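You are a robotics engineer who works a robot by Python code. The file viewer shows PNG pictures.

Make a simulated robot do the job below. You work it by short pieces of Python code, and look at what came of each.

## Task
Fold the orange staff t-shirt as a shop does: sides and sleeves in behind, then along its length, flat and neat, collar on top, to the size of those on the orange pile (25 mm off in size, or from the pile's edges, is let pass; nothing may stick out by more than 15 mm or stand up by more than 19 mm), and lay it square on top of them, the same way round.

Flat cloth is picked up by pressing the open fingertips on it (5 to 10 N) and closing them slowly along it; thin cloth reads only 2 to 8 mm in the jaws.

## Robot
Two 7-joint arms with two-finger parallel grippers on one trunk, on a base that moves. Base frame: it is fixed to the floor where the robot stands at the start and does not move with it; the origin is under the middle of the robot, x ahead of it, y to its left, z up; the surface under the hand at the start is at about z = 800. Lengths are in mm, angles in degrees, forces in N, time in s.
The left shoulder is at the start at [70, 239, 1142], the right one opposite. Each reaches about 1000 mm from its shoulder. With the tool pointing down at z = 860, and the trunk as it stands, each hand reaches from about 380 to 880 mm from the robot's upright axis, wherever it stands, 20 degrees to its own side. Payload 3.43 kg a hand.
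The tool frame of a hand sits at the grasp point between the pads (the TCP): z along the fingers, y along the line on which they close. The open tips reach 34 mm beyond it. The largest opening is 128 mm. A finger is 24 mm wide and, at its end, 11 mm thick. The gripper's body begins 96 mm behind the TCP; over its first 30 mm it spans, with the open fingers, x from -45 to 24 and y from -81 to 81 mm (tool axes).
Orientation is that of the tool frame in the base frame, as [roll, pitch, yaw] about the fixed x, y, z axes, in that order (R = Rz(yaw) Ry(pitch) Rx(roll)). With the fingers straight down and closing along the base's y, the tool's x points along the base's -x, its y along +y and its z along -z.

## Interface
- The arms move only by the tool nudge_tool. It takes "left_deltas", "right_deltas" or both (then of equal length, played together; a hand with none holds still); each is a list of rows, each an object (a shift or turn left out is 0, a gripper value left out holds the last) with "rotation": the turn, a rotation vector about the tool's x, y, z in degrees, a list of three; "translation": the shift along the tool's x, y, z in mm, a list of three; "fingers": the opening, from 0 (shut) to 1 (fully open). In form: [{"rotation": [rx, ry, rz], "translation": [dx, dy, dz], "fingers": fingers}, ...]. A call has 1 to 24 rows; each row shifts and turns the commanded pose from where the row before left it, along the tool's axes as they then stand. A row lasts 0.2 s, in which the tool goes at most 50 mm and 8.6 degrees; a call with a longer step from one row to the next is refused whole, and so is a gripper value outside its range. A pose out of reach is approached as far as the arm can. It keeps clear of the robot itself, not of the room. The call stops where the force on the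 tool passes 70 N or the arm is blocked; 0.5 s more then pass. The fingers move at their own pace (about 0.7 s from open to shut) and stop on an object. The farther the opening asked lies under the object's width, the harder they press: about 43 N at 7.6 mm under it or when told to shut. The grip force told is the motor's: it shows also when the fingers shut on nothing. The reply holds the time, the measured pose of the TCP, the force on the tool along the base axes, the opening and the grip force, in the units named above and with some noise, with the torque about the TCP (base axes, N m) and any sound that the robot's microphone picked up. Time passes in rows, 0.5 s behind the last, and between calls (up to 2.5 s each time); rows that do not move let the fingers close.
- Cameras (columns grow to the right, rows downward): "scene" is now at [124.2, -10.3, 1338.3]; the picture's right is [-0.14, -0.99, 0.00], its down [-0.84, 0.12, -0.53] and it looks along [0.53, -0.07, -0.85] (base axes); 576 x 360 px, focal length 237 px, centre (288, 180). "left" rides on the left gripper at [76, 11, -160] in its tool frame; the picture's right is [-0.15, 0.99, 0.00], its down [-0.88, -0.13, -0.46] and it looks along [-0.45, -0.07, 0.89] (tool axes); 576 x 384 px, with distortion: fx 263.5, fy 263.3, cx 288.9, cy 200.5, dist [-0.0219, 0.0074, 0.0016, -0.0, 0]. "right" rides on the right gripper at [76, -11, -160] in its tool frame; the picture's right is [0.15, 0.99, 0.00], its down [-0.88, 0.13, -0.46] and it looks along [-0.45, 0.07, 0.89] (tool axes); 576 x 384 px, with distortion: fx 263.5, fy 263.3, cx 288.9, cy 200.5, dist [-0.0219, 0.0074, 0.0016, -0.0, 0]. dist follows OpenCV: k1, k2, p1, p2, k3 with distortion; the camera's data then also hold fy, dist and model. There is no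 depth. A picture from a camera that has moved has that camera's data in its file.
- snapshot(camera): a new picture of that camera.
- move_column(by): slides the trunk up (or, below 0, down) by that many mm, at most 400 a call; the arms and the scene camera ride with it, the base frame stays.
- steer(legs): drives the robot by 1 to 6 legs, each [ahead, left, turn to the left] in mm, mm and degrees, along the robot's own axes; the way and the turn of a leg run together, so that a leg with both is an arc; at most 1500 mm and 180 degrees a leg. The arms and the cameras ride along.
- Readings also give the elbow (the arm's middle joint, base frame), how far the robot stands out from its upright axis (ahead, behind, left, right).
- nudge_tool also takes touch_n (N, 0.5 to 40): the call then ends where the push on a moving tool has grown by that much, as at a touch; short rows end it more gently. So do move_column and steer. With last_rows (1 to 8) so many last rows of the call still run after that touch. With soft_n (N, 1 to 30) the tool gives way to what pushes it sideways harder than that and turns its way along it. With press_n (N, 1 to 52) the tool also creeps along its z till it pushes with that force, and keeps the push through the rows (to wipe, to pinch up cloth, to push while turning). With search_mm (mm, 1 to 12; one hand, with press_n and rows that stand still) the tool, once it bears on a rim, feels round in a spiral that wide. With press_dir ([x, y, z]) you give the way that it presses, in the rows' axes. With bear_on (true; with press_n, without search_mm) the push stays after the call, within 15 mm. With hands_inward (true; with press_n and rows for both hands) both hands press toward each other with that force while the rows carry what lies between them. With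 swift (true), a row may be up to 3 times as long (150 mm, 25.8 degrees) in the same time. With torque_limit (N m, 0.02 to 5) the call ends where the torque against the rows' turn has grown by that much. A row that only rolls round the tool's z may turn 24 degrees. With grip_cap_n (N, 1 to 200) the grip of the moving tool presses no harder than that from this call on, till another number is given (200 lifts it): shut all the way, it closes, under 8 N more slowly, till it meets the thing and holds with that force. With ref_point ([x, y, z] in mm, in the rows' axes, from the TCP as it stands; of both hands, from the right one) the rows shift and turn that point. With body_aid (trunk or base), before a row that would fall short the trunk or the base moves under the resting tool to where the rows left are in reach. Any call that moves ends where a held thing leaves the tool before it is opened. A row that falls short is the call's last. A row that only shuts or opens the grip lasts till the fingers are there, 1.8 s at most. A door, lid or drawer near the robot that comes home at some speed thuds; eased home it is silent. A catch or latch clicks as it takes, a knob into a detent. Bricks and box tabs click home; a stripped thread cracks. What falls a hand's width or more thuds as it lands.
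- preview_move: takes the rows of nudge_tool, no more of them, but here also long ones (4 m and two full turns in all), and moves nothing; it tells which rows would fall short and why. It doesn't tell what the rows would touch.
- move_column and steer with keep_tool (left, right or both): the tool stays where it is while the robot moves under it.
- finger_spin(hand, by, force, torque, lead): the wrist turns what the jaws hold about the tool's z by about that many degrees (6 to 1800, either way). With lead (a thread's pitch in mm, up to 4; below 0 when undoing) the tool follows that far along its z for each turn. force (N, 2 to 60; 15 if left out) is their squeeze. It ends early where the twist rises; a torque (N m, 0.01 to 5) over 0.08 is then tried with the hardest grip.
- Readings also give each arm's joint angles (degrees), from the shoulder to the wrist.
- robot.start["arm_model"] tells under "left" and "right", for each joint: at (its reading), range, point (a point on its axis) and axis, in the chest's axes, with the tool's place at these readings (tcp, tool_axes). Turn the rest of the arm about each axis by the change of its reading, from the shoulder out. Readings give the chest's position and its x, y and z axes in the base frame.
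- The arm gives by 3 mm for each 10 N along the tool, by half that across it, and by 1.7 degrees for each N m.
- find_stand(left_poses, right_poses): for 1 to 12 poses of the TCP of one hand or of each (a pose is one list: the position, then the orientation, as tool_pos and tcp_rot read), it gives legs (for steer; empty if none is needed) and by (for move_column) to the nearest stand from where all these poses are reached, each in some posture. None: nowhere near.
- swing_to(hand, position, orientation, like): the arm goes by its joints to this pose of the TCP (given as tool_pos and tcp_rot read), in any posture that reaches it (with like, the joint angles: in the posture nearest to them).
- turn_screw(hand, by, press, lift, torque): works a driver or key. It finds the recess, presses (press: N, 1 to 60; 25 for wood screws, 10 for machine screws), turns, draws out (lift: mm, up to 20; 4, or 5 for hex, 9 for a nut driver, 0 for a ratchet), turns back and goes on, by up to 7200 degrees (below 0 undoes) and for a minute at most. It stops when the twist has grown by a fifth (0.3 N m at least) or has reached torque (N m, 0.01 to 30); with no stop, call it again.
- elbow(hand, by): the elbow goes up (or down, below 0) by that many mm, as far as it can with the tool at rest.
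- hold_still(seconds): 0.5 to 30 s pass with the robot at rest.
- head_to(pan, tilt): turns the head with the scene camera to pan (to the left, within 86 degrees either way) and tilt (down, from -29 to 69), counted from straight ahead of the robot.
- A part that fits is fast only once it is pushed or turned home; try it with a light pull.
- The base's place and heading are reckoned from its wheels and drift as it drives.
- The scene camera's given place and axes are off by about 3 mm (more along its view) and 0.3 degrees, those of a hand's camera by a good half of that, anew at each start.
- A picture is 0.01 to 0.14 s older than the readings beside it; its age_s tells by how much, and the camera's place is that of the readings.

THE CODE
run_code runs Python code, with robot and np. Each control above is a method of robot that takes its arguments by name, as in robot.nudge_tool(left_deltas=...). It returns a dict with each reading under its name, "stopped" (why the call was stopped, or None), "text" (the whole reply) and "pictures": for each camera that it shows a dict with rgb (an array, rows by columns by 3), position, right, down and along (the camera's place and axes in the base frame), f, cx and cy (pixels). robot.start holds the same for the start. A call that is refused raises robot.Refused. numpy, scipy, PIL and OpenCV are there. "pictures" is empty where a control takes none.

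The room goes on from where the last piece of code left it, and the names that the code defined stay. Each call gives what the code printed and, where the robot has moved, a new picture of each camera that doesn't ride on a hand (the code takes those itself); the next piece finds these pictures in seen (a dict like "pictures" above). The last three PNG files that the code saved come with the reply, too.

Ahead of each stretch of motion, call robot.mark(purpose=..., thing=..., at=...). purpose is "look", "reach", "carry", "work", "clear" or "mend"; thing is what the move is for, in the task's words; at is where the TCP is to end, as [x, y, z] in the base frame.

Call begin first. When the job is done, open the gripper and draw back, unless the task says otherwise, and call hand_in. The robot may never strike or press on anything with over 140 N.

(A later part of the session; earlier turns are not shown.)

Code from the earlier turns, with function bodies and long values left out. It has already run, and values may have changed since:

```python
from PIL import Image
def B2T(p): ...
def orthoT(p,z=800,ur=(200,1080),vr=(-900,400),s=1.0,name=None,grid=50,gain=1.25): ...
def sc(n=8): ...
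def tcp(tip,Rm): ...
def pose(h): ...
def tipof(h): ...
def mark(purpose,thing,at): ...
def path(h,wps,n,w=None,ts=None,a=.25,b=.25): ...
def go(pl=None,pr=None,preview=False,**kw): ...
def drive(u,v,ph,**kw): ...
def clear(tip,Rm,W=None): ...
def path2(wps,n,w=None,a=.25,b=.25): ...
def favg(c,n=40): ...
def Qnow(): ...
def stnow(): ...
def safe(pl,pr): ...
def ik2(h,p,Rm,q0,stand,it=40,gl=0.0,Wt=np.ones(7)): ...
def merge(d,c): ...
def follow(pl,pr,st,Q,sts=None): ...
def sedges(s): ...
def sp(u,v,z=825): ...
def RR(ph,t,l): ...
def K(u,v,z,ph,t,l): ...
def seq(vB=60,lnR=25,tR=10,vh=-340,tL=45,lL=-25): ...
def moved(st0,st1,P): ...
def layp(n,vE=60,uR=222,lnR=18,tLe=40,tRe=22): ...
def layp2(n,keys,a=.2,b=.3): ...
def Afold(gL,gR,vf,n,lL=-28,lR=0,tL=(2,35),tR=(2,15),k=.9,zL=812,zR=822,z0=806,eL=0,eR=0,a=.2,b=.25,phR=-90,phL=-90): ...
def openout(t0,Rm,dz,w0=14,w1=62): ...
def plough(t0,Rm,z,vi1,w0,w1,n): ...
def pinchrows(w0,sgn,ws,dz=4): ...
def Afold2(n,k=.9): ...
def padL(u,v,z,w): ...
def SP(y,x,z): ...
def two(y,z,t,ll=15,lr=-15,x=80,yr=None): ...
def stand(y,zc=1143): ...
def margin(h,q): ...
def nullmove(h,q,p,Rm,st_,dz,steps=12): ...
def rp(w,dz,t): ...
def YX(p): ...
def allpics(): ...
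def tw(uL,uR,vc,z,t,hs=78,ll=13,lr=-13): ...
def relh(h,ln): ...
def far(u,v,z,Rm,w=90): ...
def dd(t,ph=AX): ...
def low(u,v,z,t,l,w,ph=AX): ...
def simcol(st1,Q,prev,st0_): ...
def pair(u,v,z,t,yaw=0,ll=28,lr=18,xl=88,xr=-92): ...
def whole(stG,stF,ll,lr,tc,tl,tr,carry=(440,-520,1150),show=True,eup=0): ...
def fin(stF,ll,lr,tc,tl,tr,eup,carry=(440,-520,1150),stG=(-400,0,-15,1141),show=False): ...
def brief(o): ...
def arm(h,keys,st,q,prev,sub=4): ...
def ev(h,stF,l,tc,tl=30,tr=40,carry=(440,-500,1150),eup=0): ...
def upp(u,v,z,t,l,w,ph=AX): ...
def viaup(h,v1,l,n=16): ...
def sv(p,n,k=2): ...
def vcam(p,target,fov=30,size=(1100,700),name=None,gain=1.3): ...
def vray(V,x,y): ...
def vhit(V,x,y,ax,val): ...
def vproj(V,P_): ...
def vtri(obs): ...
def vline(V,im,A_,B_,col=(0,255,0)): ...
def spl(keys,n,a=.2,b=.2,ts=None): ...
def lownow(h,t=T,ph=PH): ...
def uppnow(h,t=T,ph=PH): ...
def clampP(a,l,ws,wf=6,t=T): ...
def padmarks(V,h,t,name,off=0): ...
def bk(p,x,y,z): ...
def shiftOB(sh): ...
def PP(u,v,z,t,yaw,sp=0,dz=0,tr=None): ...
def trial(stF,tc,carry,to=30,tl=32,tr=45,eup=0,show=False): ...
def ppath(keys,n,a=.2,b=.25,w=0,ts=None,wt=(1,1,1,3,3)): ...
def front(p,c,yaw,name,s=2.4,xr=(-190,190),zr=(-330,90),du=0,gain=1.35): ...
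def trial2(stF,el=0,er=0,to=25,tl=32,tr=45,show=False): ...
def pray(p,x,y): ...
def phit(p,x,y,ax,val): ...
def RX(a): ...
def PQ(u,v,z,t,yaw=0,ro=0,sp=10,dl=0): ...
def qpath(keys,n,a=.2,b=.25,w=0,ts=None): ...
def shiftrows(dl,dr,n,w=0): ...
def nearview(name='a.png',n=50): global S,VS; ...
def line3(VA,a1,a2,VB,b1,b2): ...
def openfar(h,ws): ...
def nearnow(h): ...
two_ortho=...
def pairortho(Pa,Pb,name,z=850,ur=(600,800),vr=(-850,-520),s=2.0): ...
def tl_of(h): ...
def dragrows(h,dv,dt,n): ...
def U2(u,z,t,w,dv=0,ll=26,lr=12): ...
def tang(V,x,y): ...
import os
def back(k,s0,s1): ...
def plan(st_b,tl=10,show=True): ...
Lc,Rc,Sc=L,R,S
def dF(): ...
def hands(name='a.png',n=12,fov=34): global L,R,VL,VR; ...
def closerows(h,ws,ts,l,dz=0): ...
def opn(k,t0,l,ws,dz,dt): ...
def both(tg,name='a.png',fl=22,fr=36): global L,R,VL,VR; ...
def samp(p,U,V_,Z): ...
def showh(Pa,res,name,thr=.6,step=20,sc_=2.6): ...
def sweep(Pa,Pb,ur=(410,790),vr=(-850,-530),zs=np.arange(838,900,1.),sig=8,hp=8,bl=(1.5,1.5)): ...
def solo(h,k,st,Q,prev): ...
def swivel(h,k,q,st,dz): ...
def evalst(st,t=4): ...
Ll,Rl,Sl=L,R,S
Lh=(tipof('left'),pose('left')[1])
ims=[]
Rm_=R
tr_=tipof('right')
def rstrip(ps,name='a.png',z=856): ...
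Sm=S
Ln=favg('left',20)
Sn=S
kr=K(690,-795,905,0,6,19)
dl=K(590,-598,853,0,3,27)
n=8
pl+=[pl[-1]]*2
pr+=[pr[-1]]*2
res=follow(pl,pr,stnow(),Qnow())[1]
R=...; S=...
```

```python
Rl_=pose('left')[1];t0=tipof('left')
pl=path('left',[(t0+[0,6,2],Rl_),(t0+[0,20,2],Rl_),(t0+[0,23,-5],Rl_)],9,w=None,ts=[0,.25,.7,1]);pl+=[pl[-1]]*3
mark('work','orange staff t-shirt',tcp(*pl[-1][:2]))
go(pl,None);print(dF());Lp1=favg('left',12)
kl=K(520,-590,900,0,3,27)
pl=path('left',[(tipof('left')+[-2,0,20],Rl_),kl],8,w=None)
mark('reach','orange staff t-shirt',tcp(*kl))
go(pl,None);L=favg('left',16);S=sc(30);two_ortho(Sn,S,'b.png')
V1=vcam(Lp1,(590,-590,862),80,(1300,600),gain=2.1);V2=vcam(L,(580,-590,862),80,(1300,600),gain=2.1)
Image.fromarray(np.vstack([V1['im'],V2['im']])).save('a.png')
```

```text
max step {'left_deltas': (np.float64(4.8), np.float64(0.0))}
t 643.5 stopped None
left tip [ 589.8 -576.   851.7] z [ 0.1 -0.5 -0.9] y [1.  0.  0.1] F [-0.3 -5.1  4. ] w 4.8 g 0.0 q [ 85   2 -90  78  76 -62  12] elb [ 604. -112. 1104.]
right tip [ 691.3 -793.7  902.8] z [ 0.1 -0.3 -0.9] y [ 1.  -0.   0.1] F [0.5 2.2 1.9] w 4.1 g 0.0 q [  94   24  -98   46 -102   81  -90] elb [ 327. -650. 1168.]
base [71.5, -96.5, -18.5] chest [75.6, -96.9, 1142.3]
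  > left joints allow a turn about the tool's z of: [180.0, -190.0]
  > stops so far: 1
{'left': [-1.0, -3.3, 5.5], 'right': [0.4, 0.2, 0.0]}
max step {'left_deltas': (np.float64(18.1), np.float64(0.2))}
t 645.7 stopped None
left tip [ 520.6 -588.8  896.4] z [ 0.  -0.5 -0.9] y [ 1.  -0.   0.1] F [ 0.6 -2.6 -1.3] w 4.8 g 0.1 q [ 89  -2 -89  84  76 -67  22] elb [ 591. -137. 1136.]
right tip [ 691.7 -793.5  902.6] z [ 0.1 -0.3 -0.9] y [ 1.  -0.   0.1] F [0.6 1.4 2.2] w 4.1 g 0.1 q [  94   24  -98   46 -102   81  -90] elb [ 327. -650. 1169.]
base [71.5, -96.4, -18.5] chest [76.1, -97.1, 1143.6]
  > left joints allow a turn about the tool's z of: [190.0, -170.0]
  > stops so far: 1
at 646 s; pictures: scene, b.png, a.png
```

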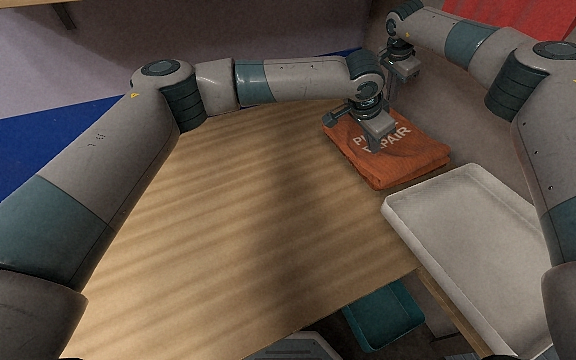

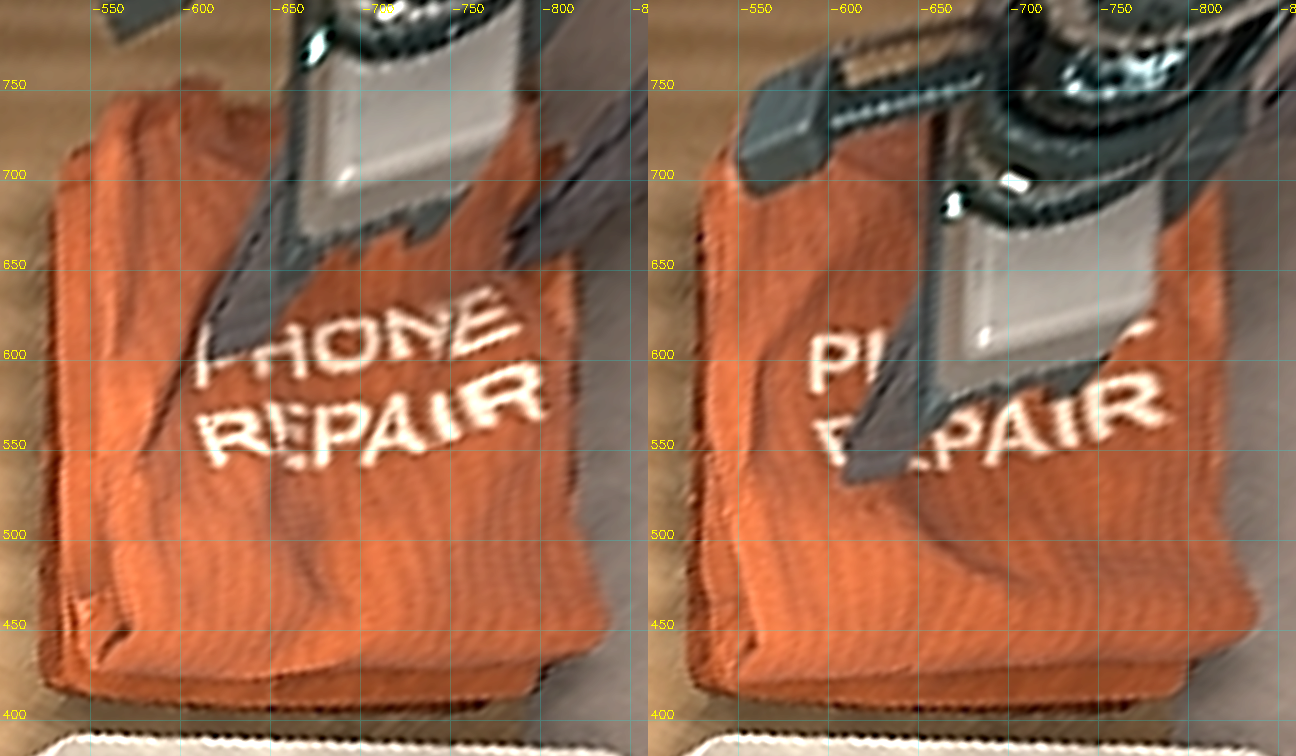

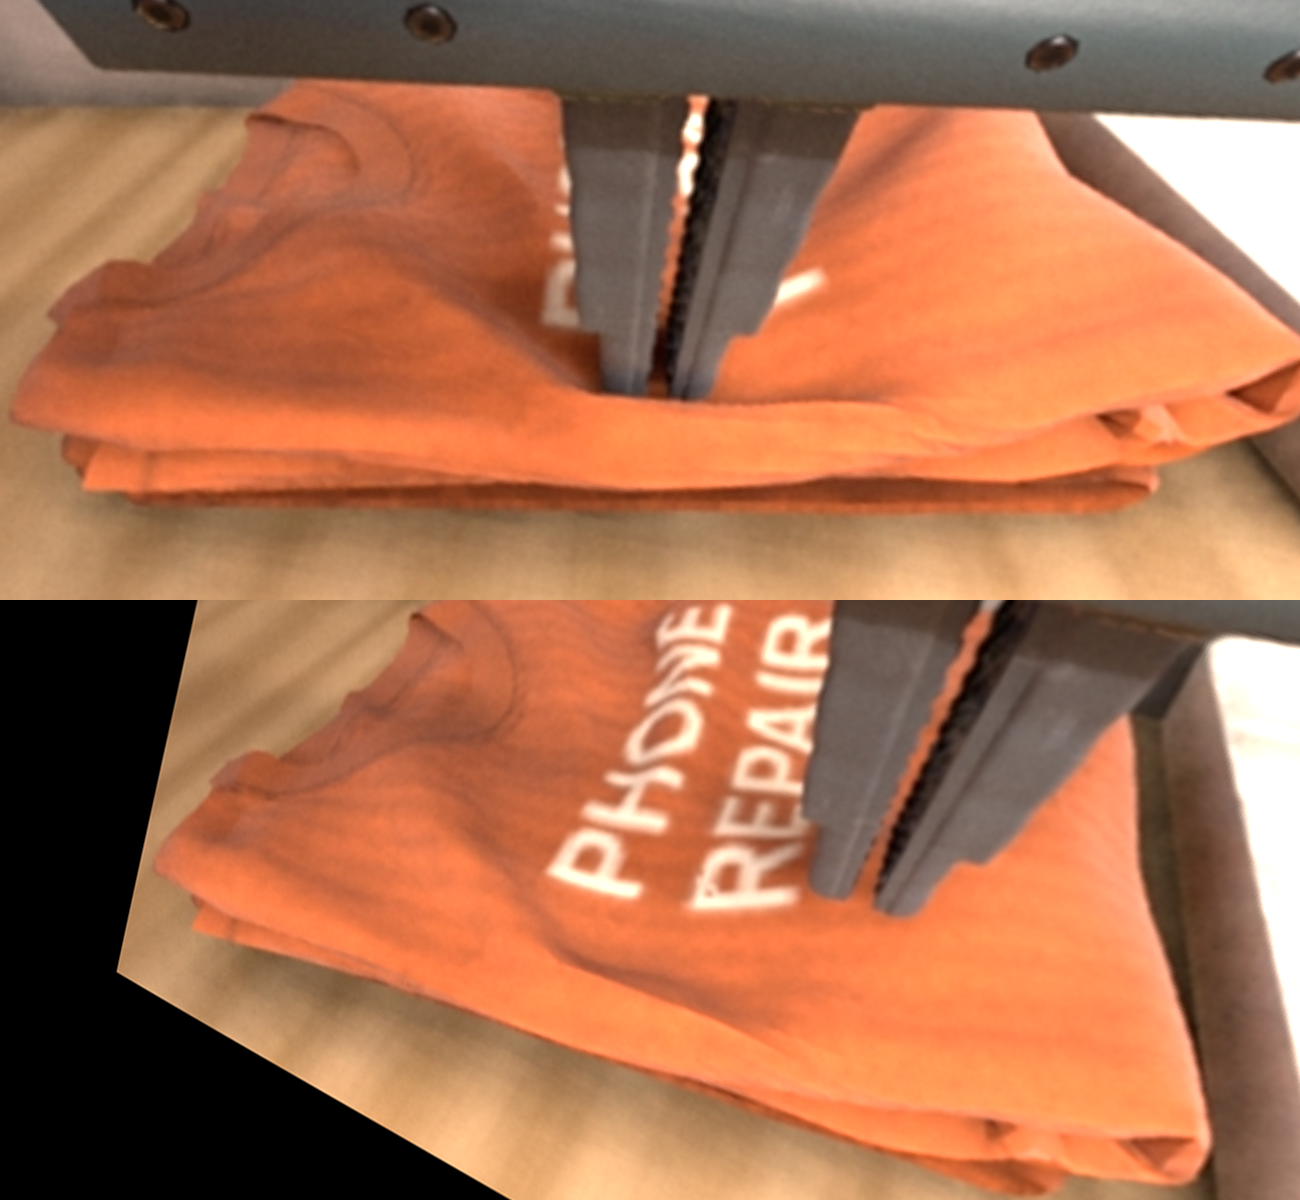

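```python
L=favg('left',30);R=favg('right',30);Lo,Ro,So=L,R,S
pairortho(L,R,'a.png',z=858,ur=(400,800),vr=(-860,-510),s=2.2)
sv(L,'b.png');sv(R,'c.png')
```

```text
at 646 s; pictures: a.png, b.png, c.png
```

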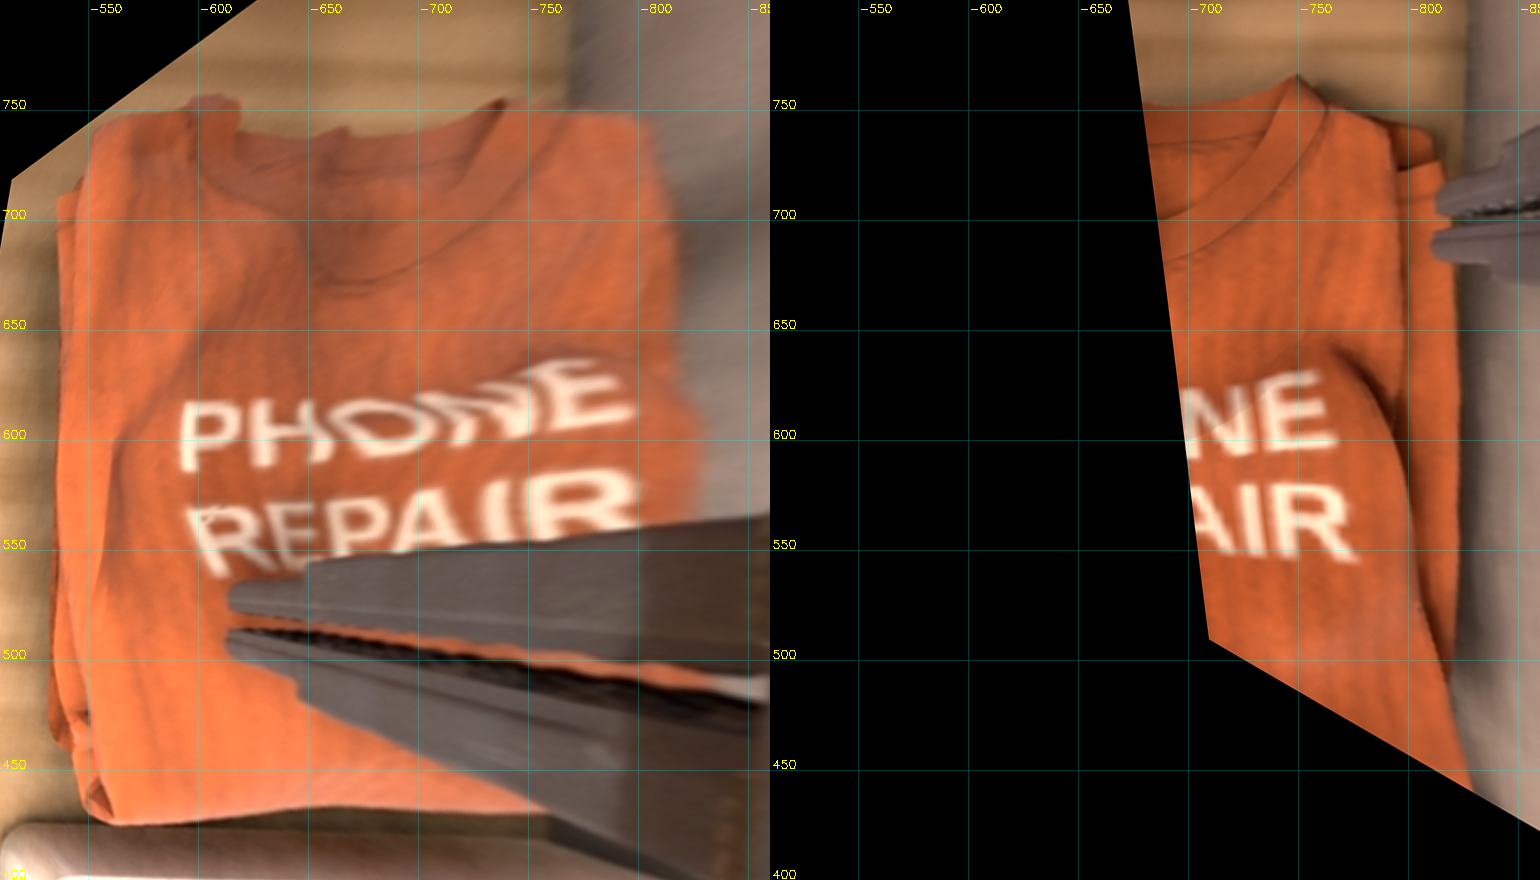

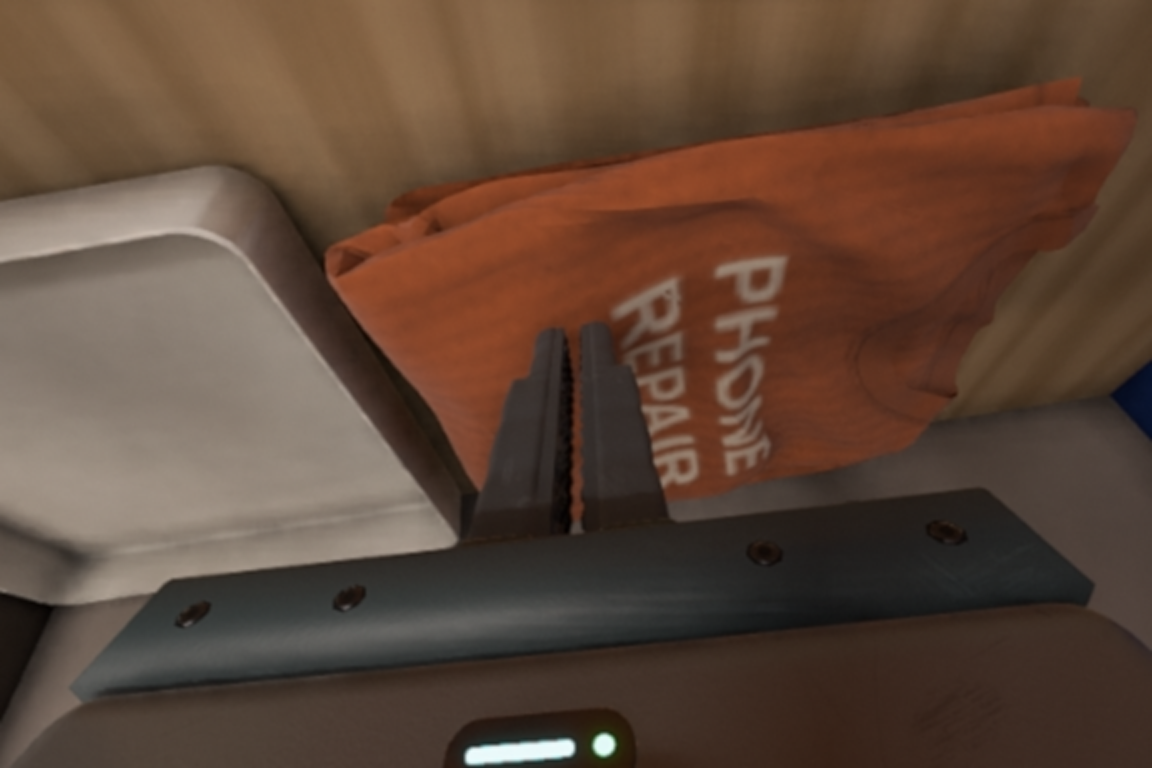

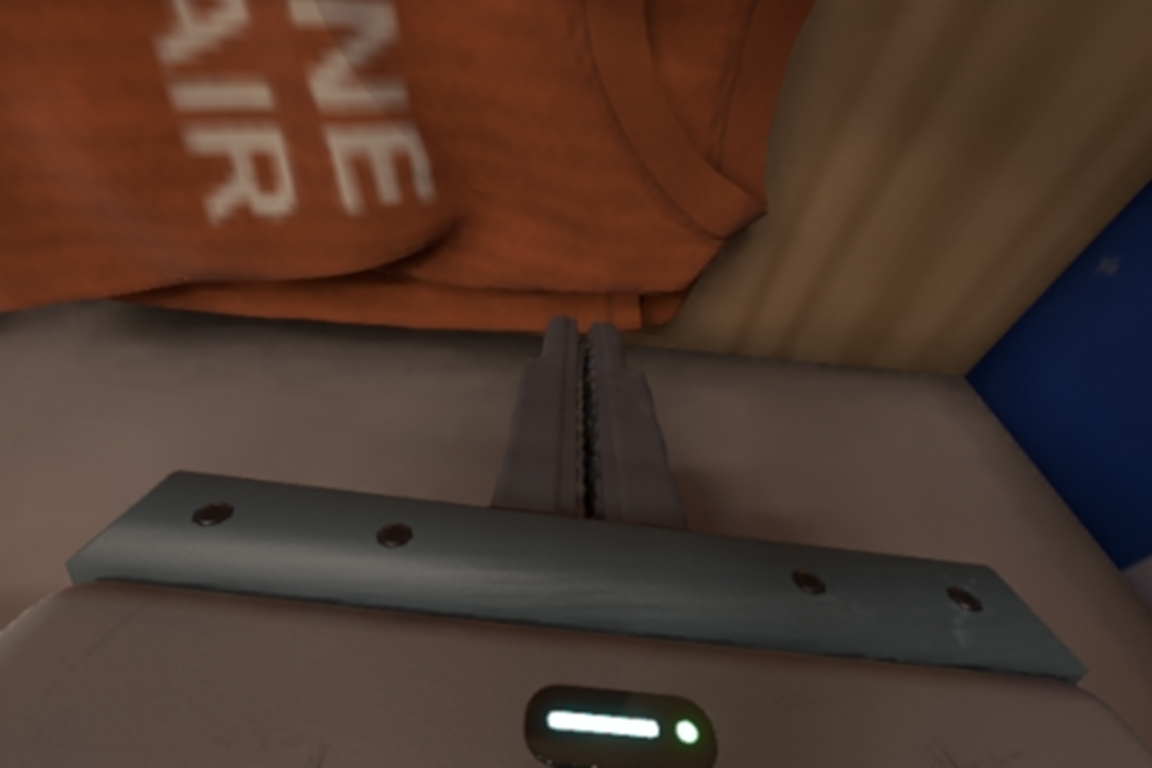

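```python
def seqeval(h,keys,st,q,prev):
    out=[]
    for k in keys:
        em=0;c={}
        for x in path2([prev,k],5,a=0,b=0):
            q,e,W=ik2(h,tcp(*x[:2]),x[1],q,st);em=max(em,e);merge(c,clear(*x[:2],W))
        prev=k;c={a:b for a,b in c.items() if 'tray' not in a};m=min(c,key=c.get) if c else None
        out.append(f"e{round(em)} q4={q[3]:.0f} {m}:{c.get(m)}")
        if em>20: break
    return out
keys=[K(600,-745,856,0,4,15),K(600,-805,856,0,5,17),K(520,-745,856,0,4,15),K(520,-810,856,0,4,17),K(455,-810,856,0,4,17),K(450,-700,856,0,4,15)]
for st in((45,-50,-28),(38,-12,-30),(40,-20,-22),(40,-40,-18),(20,-30,-22),(40,0,-20),(60,-20,-18),(60,20,-25)):
    st=(*st,1144);kr=back((tipof('right'),pose('right')[1]),st,stnow())
    print(st,kr[0].round());print('    ',seqeval('right',keys,st,Qnow()[1],kr))
```

```text
(45, -50, -28, 1144) [ 640. -772.  903.]
     ['e0 q4=59 wrist-red:44', 'e0 q4=48 fore-red:14', 'e0 q4=79 elbow-yellow:19', 'e0 q4=69 fore-red:10', 'e0 q4=82 elbow-yellow:-2', 'e0 q4=99 elbow-yellow:-3']
(38, -12, -30, 1144) [ 607. -754.  903.]
     ['e0 q4=43 None:None', 'e0 q4=23 fore-red:14', 'e0 q4=68 fore-red:23', 'e0 q4=56 fore-red:10', 'e0 q4=71 fore-red:10', 'e0 q4=90 fore-red:27']
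(40, -20, -22, 1144) [ 707. -676.  903.]
     ['e0 q4=59 None:None', 'e0 q4=48 fore-red:14', 'e0 q4=79 fore-red:23', 'e0 q4=68 fore-red:10', 'e0 q4=81 fore-yellow:8', 'e0 q4=99 elbow-yellow:17']
(40, -40, -18, 1144) [ 751. -648.  903.]
     ['e0 q4=68 None:None', 'e0 q4=59 fore-red:14', 'e0 q4=86 elbow-yellow:10', 'e0 q4=76 elbow-yellow:9', 'e0 q4=88 elbow-yellow:-5', 'e0 q4=104 elbow-yellow:-6']
(20, -30, -22, 1144) [ 687. -686.  903.]
     ['e0 q4=55 None:None', 'e0 q4=44 fore-red:14', 'e0 q4=76 fore-red:23', 'e0 q4=65 fore-red:10', 'e0 q4=79 fore-yellow:6', 'e0 q4=97 elbow-yellow:12']
(40, 0, -20, 1144) [ 729. -632.  903.]
     ['e0 q4=58 None:None', 'e0 q4=45 fore-red:14', 'e0 q4=77 fore-red:23', 'e0 q4=66 fore-red:10', 'e0 q4=79 fore-red:10', 'e0 q4=97 fore-red:27']
(60, -20, -18, 1144) [ 771. -628.  903.]
     ['e0 q4=70 None:None', 'e0 q4=60 fore-red:14', 'e0 q4=86 fore-red:22', 'e0 q4=76 fore-red:10', 'e0 q4=87 fore-yellow:5', 'e0 q4=105 elbow-yellow:11']
(60, 20, -25, 1144) [ 692. -670.  903.]
     ['e0 q4=52 None:None', 'e0 q4=36 fore-red:14', 'e0 q4=73 fore-red:23', 'e0 q4=60 fore-red:10', 'e0 q4=74 fore-red:10', 'e0 q4=93 fore-red:27']
at 646 s; pictures: none, as the robot has not moved
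```

```python
st_c=(42,-12,-29,1144);st_a=stnow()
kl=(tipof('left'),pose('left')[1]);kr=(tipof('right'),pose('right')[1])
sts=[tuple(np.array(st_a)+(np.array(st_c)-np.array(st_a))*f) for f in np.linspace(0,1,7)]
res=follow([back(kl,s,st_a) for s in sts],[back(kr,s,st_a) for s in sts],None,Qnow(),sts)[1];print(res)
e_=back(kr,st_c,st_a);print(e_[0].round(),back(kl,st_c,st_a)[0].round())
if min(list(res['cR'].values())+[99])>8:
    mark('reach','orange staff t-shirt',tcp(*e_))
    r=drive(*st_c[:3]);print(stnow())
    S=sc(40);L=favg('left',20);R=favg('right',20)
    pairortho(L,R,'a.png',z=858,ur=(400,800),vr=(-860,-510),s=2.2);sv(L,'b.png');sv(R,'c.png')
```

```text
{'err': 0, 'L': [88, -2, -89, 83, 76, -67, 21], 'eL': [570, -85, 1134], 'cL': {}, 'R': [93, 23, -98, 44, -102, 81, -92], 'eR': [276, -573, 1166], 'cR': {'wrist-shelf': 44, 'fore-shelf': 43, 'wrist-red': 27, 'fore-red': 28}, 'gg': 79, 'ad': 209}
[ 624. -744.  903.] [ 468. -528.  896.]
t 647.7 stopped None
left tip [ 466.  -527.6  896.9] z [ 0.  -0.5 -0.9] y [ 1.  -0.1  0.1] F [-0.2 -2.5 -1.9] w 4.8 g 0.1 q [ 89  -2 -89  84  76 -67  22] elb [ 568.  -82. 1136.]
right tip [ 623.  -743.3  903.4] z [ 0.1 -0.3 -0.9] y [ 1.  -0.1  0.1] F [0.4 1.  1.9] w 4.1 g 0.0 q [  94   24  -98   47 -102   81  -90] elb [ 268. -576. 1169.]
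base [39.7, -5.2, -22.5] chest [46.4, -7.9, 1143.6]
  > stops so far: 1
(np.float64(38.85614595876741), np.float64(-9.660741236104153), -29.0, 1143.6)
at 648 s; pictures: scene, a.png, b.png, c.png
```

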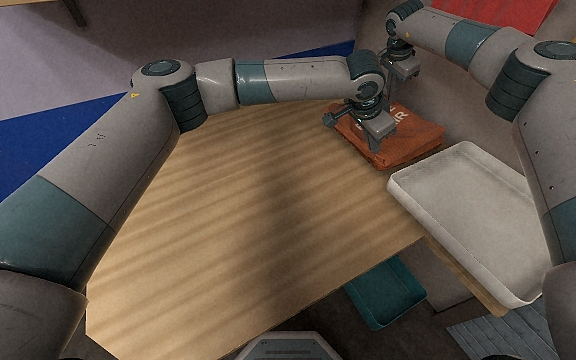

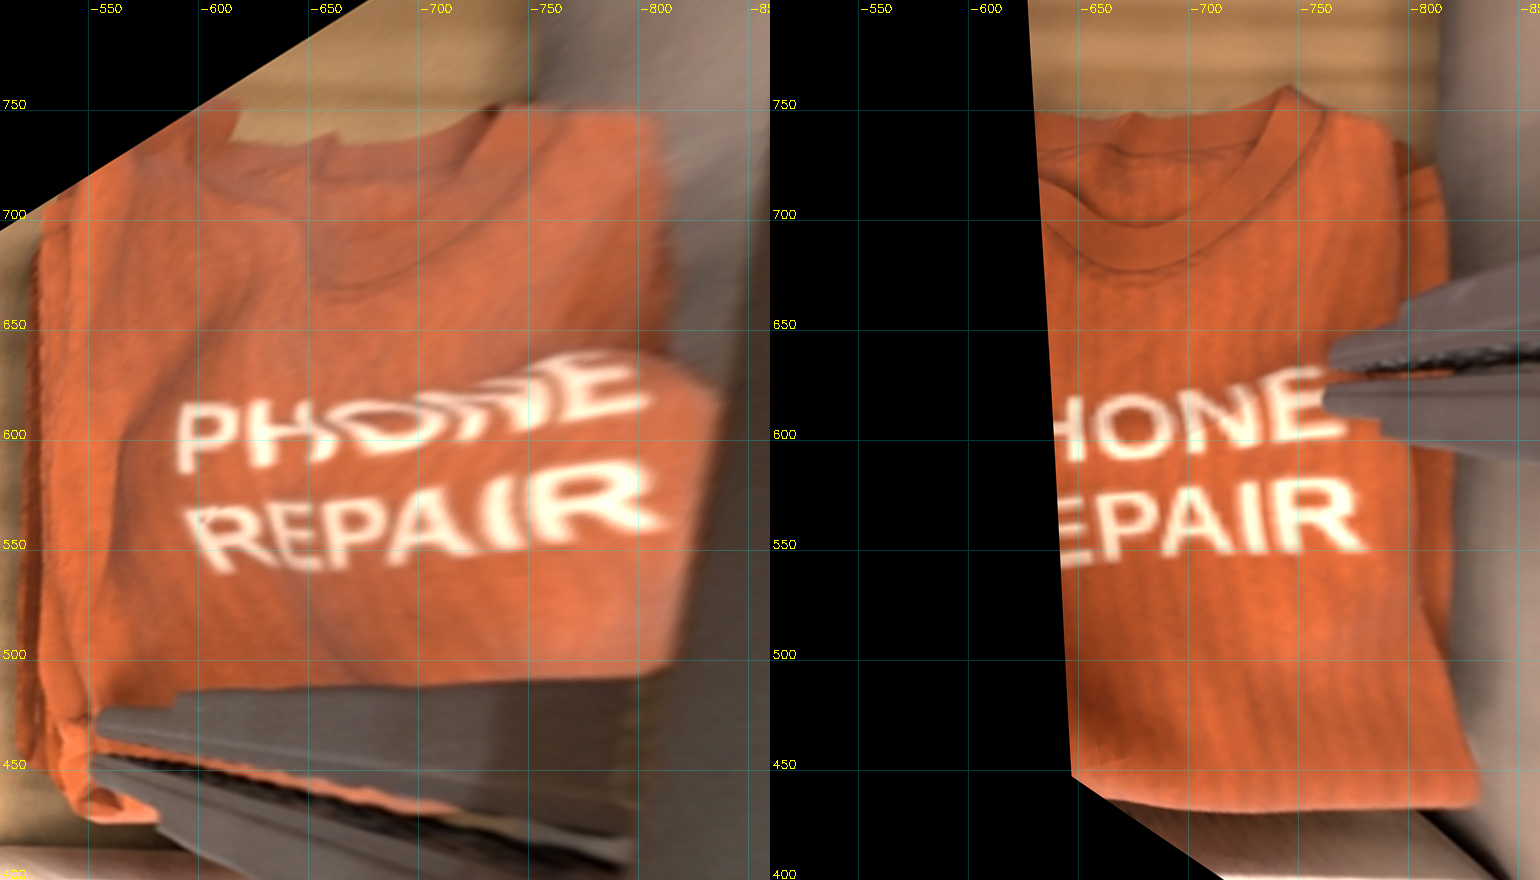

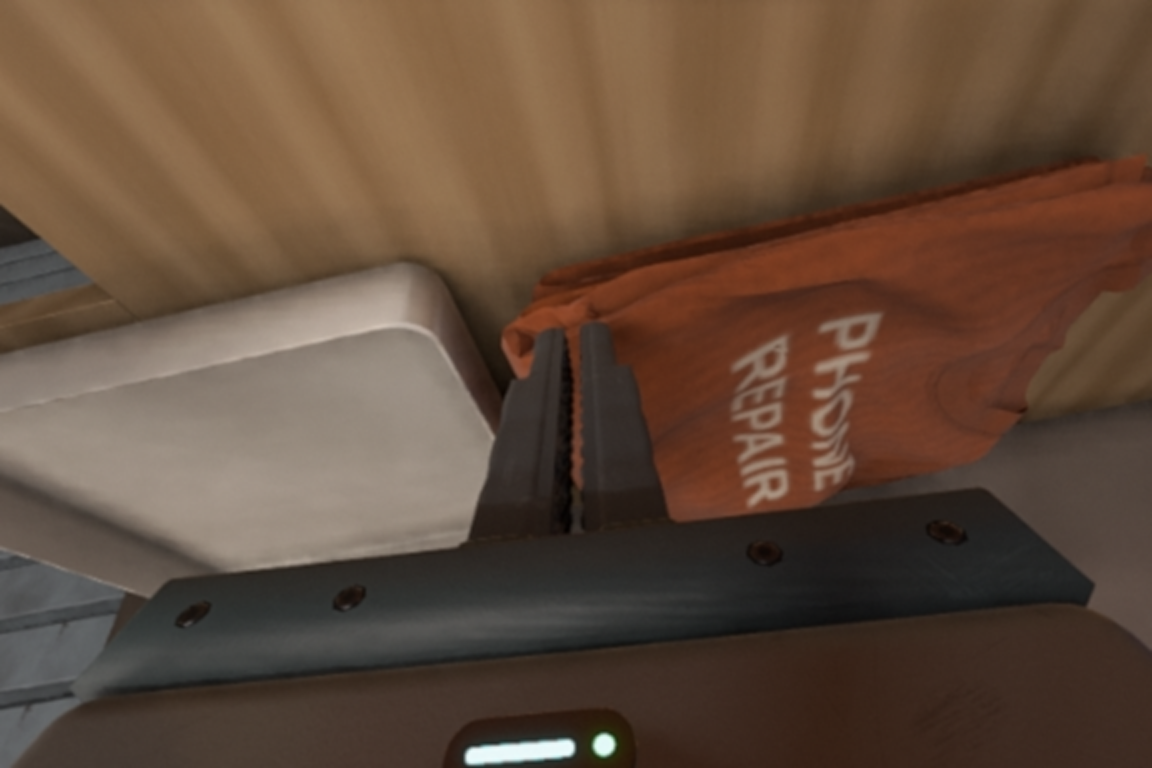

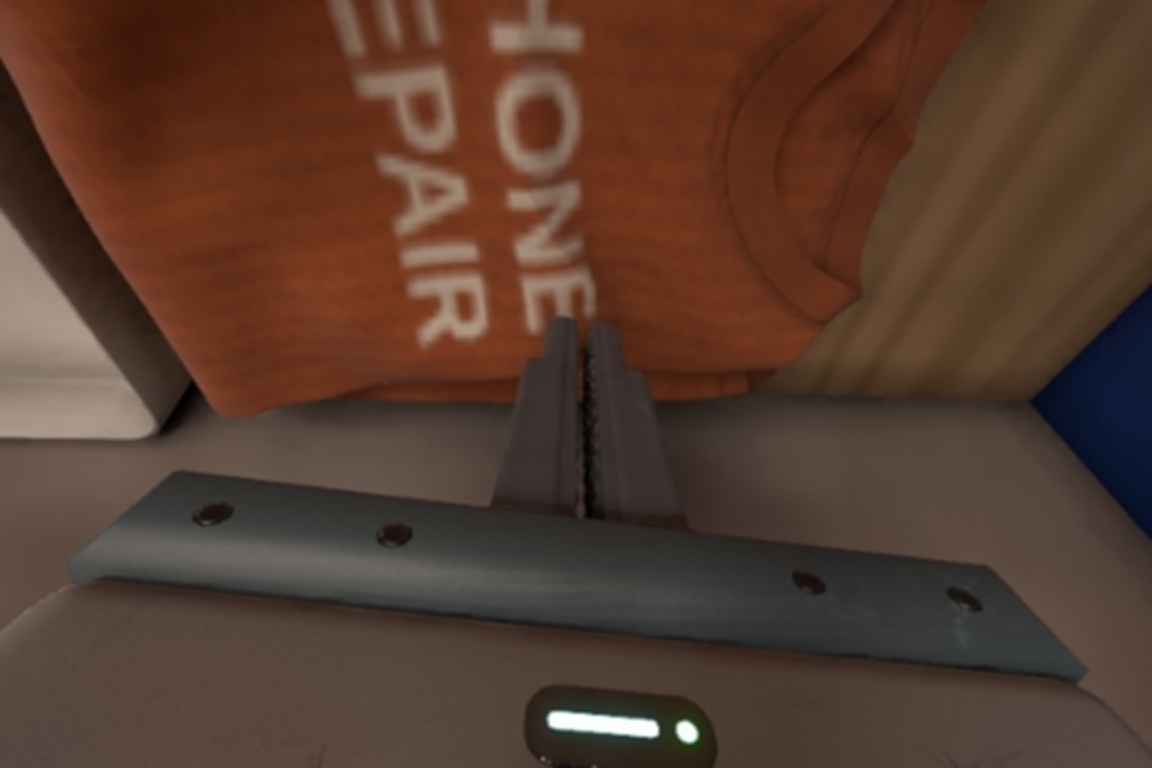

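```python
Lq,Rq,Sq=L,R,S
a=showh(R,sweep(R,L,bl=(2,1.2)),None);b=showh(L,sweep(L,Lo,bl=(1.2,1.2)),None)
Image.fromarray(np.hstack([a,b])).save('a.png')
print(B2T(L['position']),B2T(R['position']))
V1=vcam(L,(590,-690,862),62,(1400,700),'b.png',gain=2.1)
```

```text
[ 481.6 -373.2 1036.1] [ 604.3 -606.5 1058.9]
at 648 s; pictures: a.png, b.png
```

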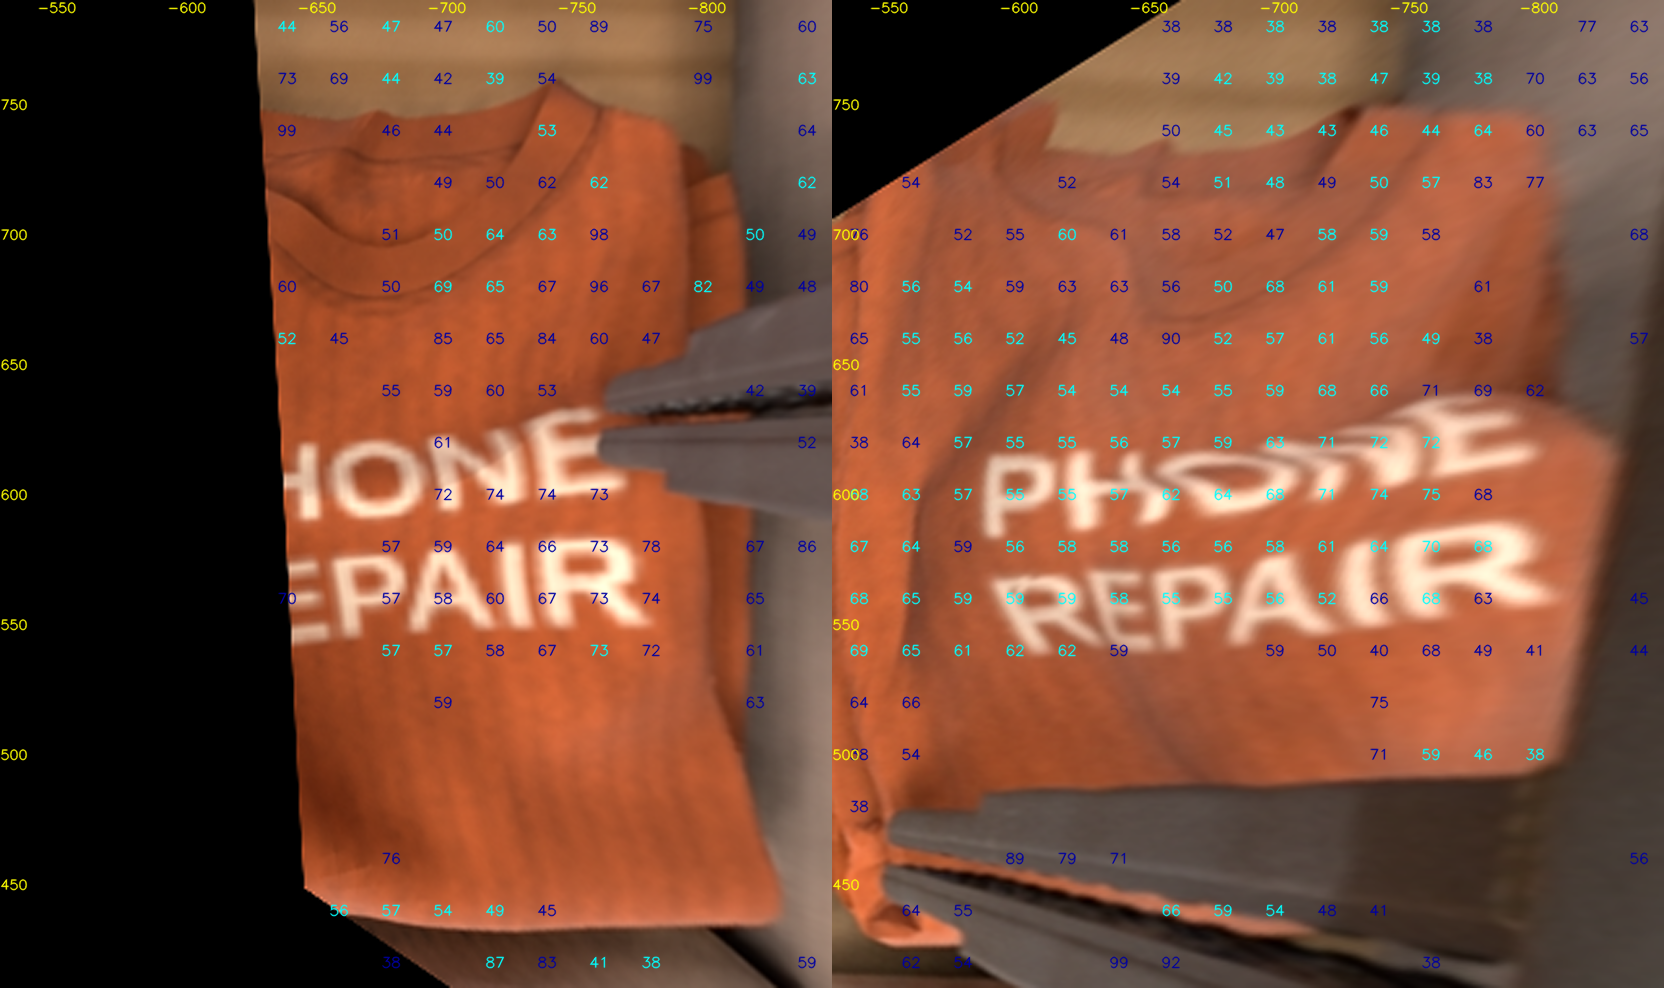

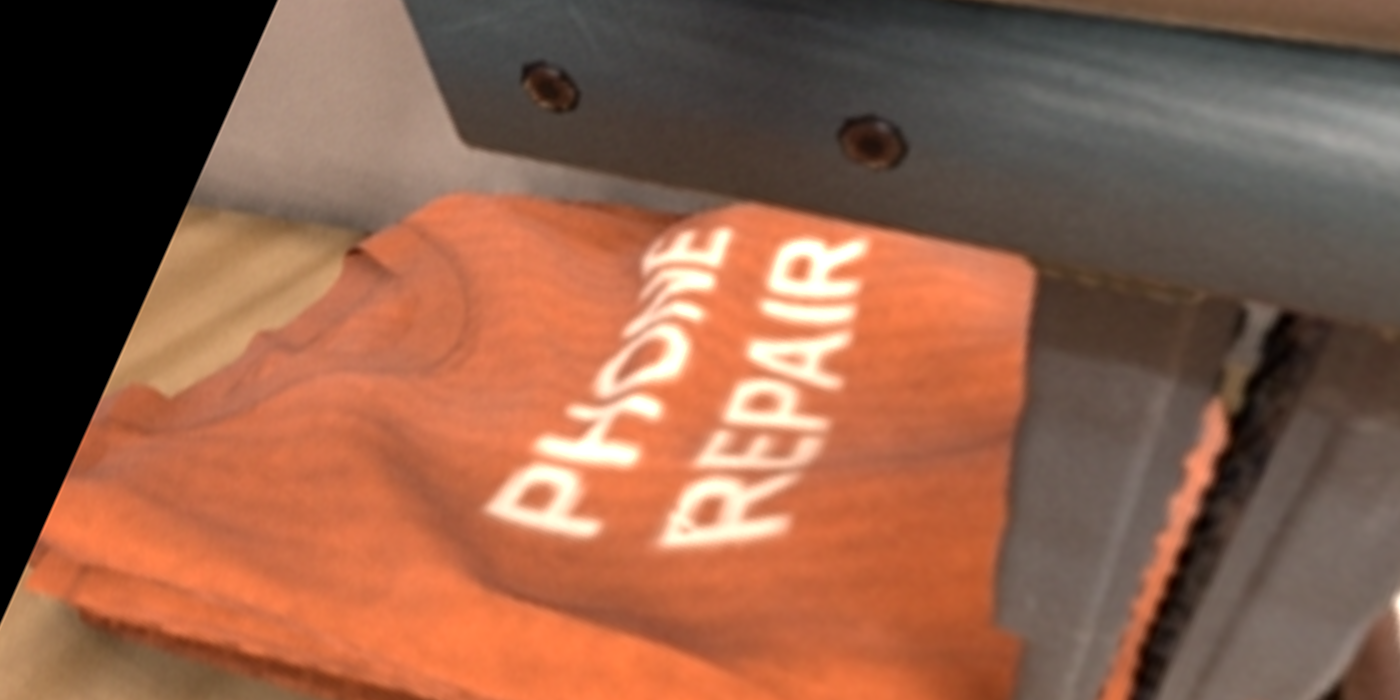

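```python
w_=34
ks=[K(592,-748,882,0,2,15),K(590,-757,858,0,2,15),K(590,-784,856,0,2,16)]
n=14
pr=path('right',ks,n,w=list(np.r_[np.linspace(8,w_,4),[w_]*(n-4)]),ts=[0,.3,.6,1],a=.15,b=.3);pr+=[pr[-1]]*2
Lh=(tipof('left'),pose('left')[1])
res=follow([Lh]*len(pr),pr,stnow(),Qnow())[1];print(res)
if res['err']<2 and min(list(res['cR'].values())+[99])>8 and res['gg']>35 and safe(None,pr):
    mark('work','orange staff t-shirt',tcp(*pr[-1][:2]))
    go(None,pr);print(dF());L=favg('left',16);R=favg('right',16)
    pairortho(L,R,'a.png',z=858,ur=(400,800),vr=(-860,-510),s=2.2);V1=vcam(L,(590,-690,862),62,(1400,700),'b.png',gain=2.1);sv(R,'c.png')
```

```text
{'err': 0, 'L': [88, -2, -89, 82, 76, -67, 21], 'eL': [566, -83, 1134], 'cL': {}, 'R': [89, 23, -97, 33, -99, 79, -107], 'eR': [274, -570, 1138], 'cR': {'fore-red': 27, 'wrist-red': 28}, 'gg': 77, 'ad': 210}
max step {'right_deltas': (np.float64(11.3), np.float64(2.1))}
every row is in reach
max step {'right_deltas': (np.float64(11.3), np.float64(2.1))}
t 651.0 stopped None
left tip [ 466.2 -527.7  896.7] z [ 0.  -0.5 -0.9] y [ 1.  -0.1  0.1] F [-0.2 -2.5 -1.1] w 4.8 g 0.1 q [ 89  -2 -89  84  76 -67  22] elb [ 568.  -82. 1136.]
right tip [ 590.2 -783.6  856. ] z [ 0.  -0.3 -1. ] y [ 1. -0.  0.] F [1.  2.6 3.5] w 34.0 g 0.2 q [  90   25  -97   39  -99   79 -104] elb [ 262. -582. 1142.]
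base [39.7, -5.2, -22.4] chest [46.4, -8.0, 1143.6]
  > right joints allow a turn about the tool's z of: [280.0, -60.0]
  > stops so far: 1
{'left': [-0.9, -0.5, 0.2], 'right': [0.9, 1.6, 1.5]}
at 651 s; pictures: scene, a.png, b.png, c.png
```

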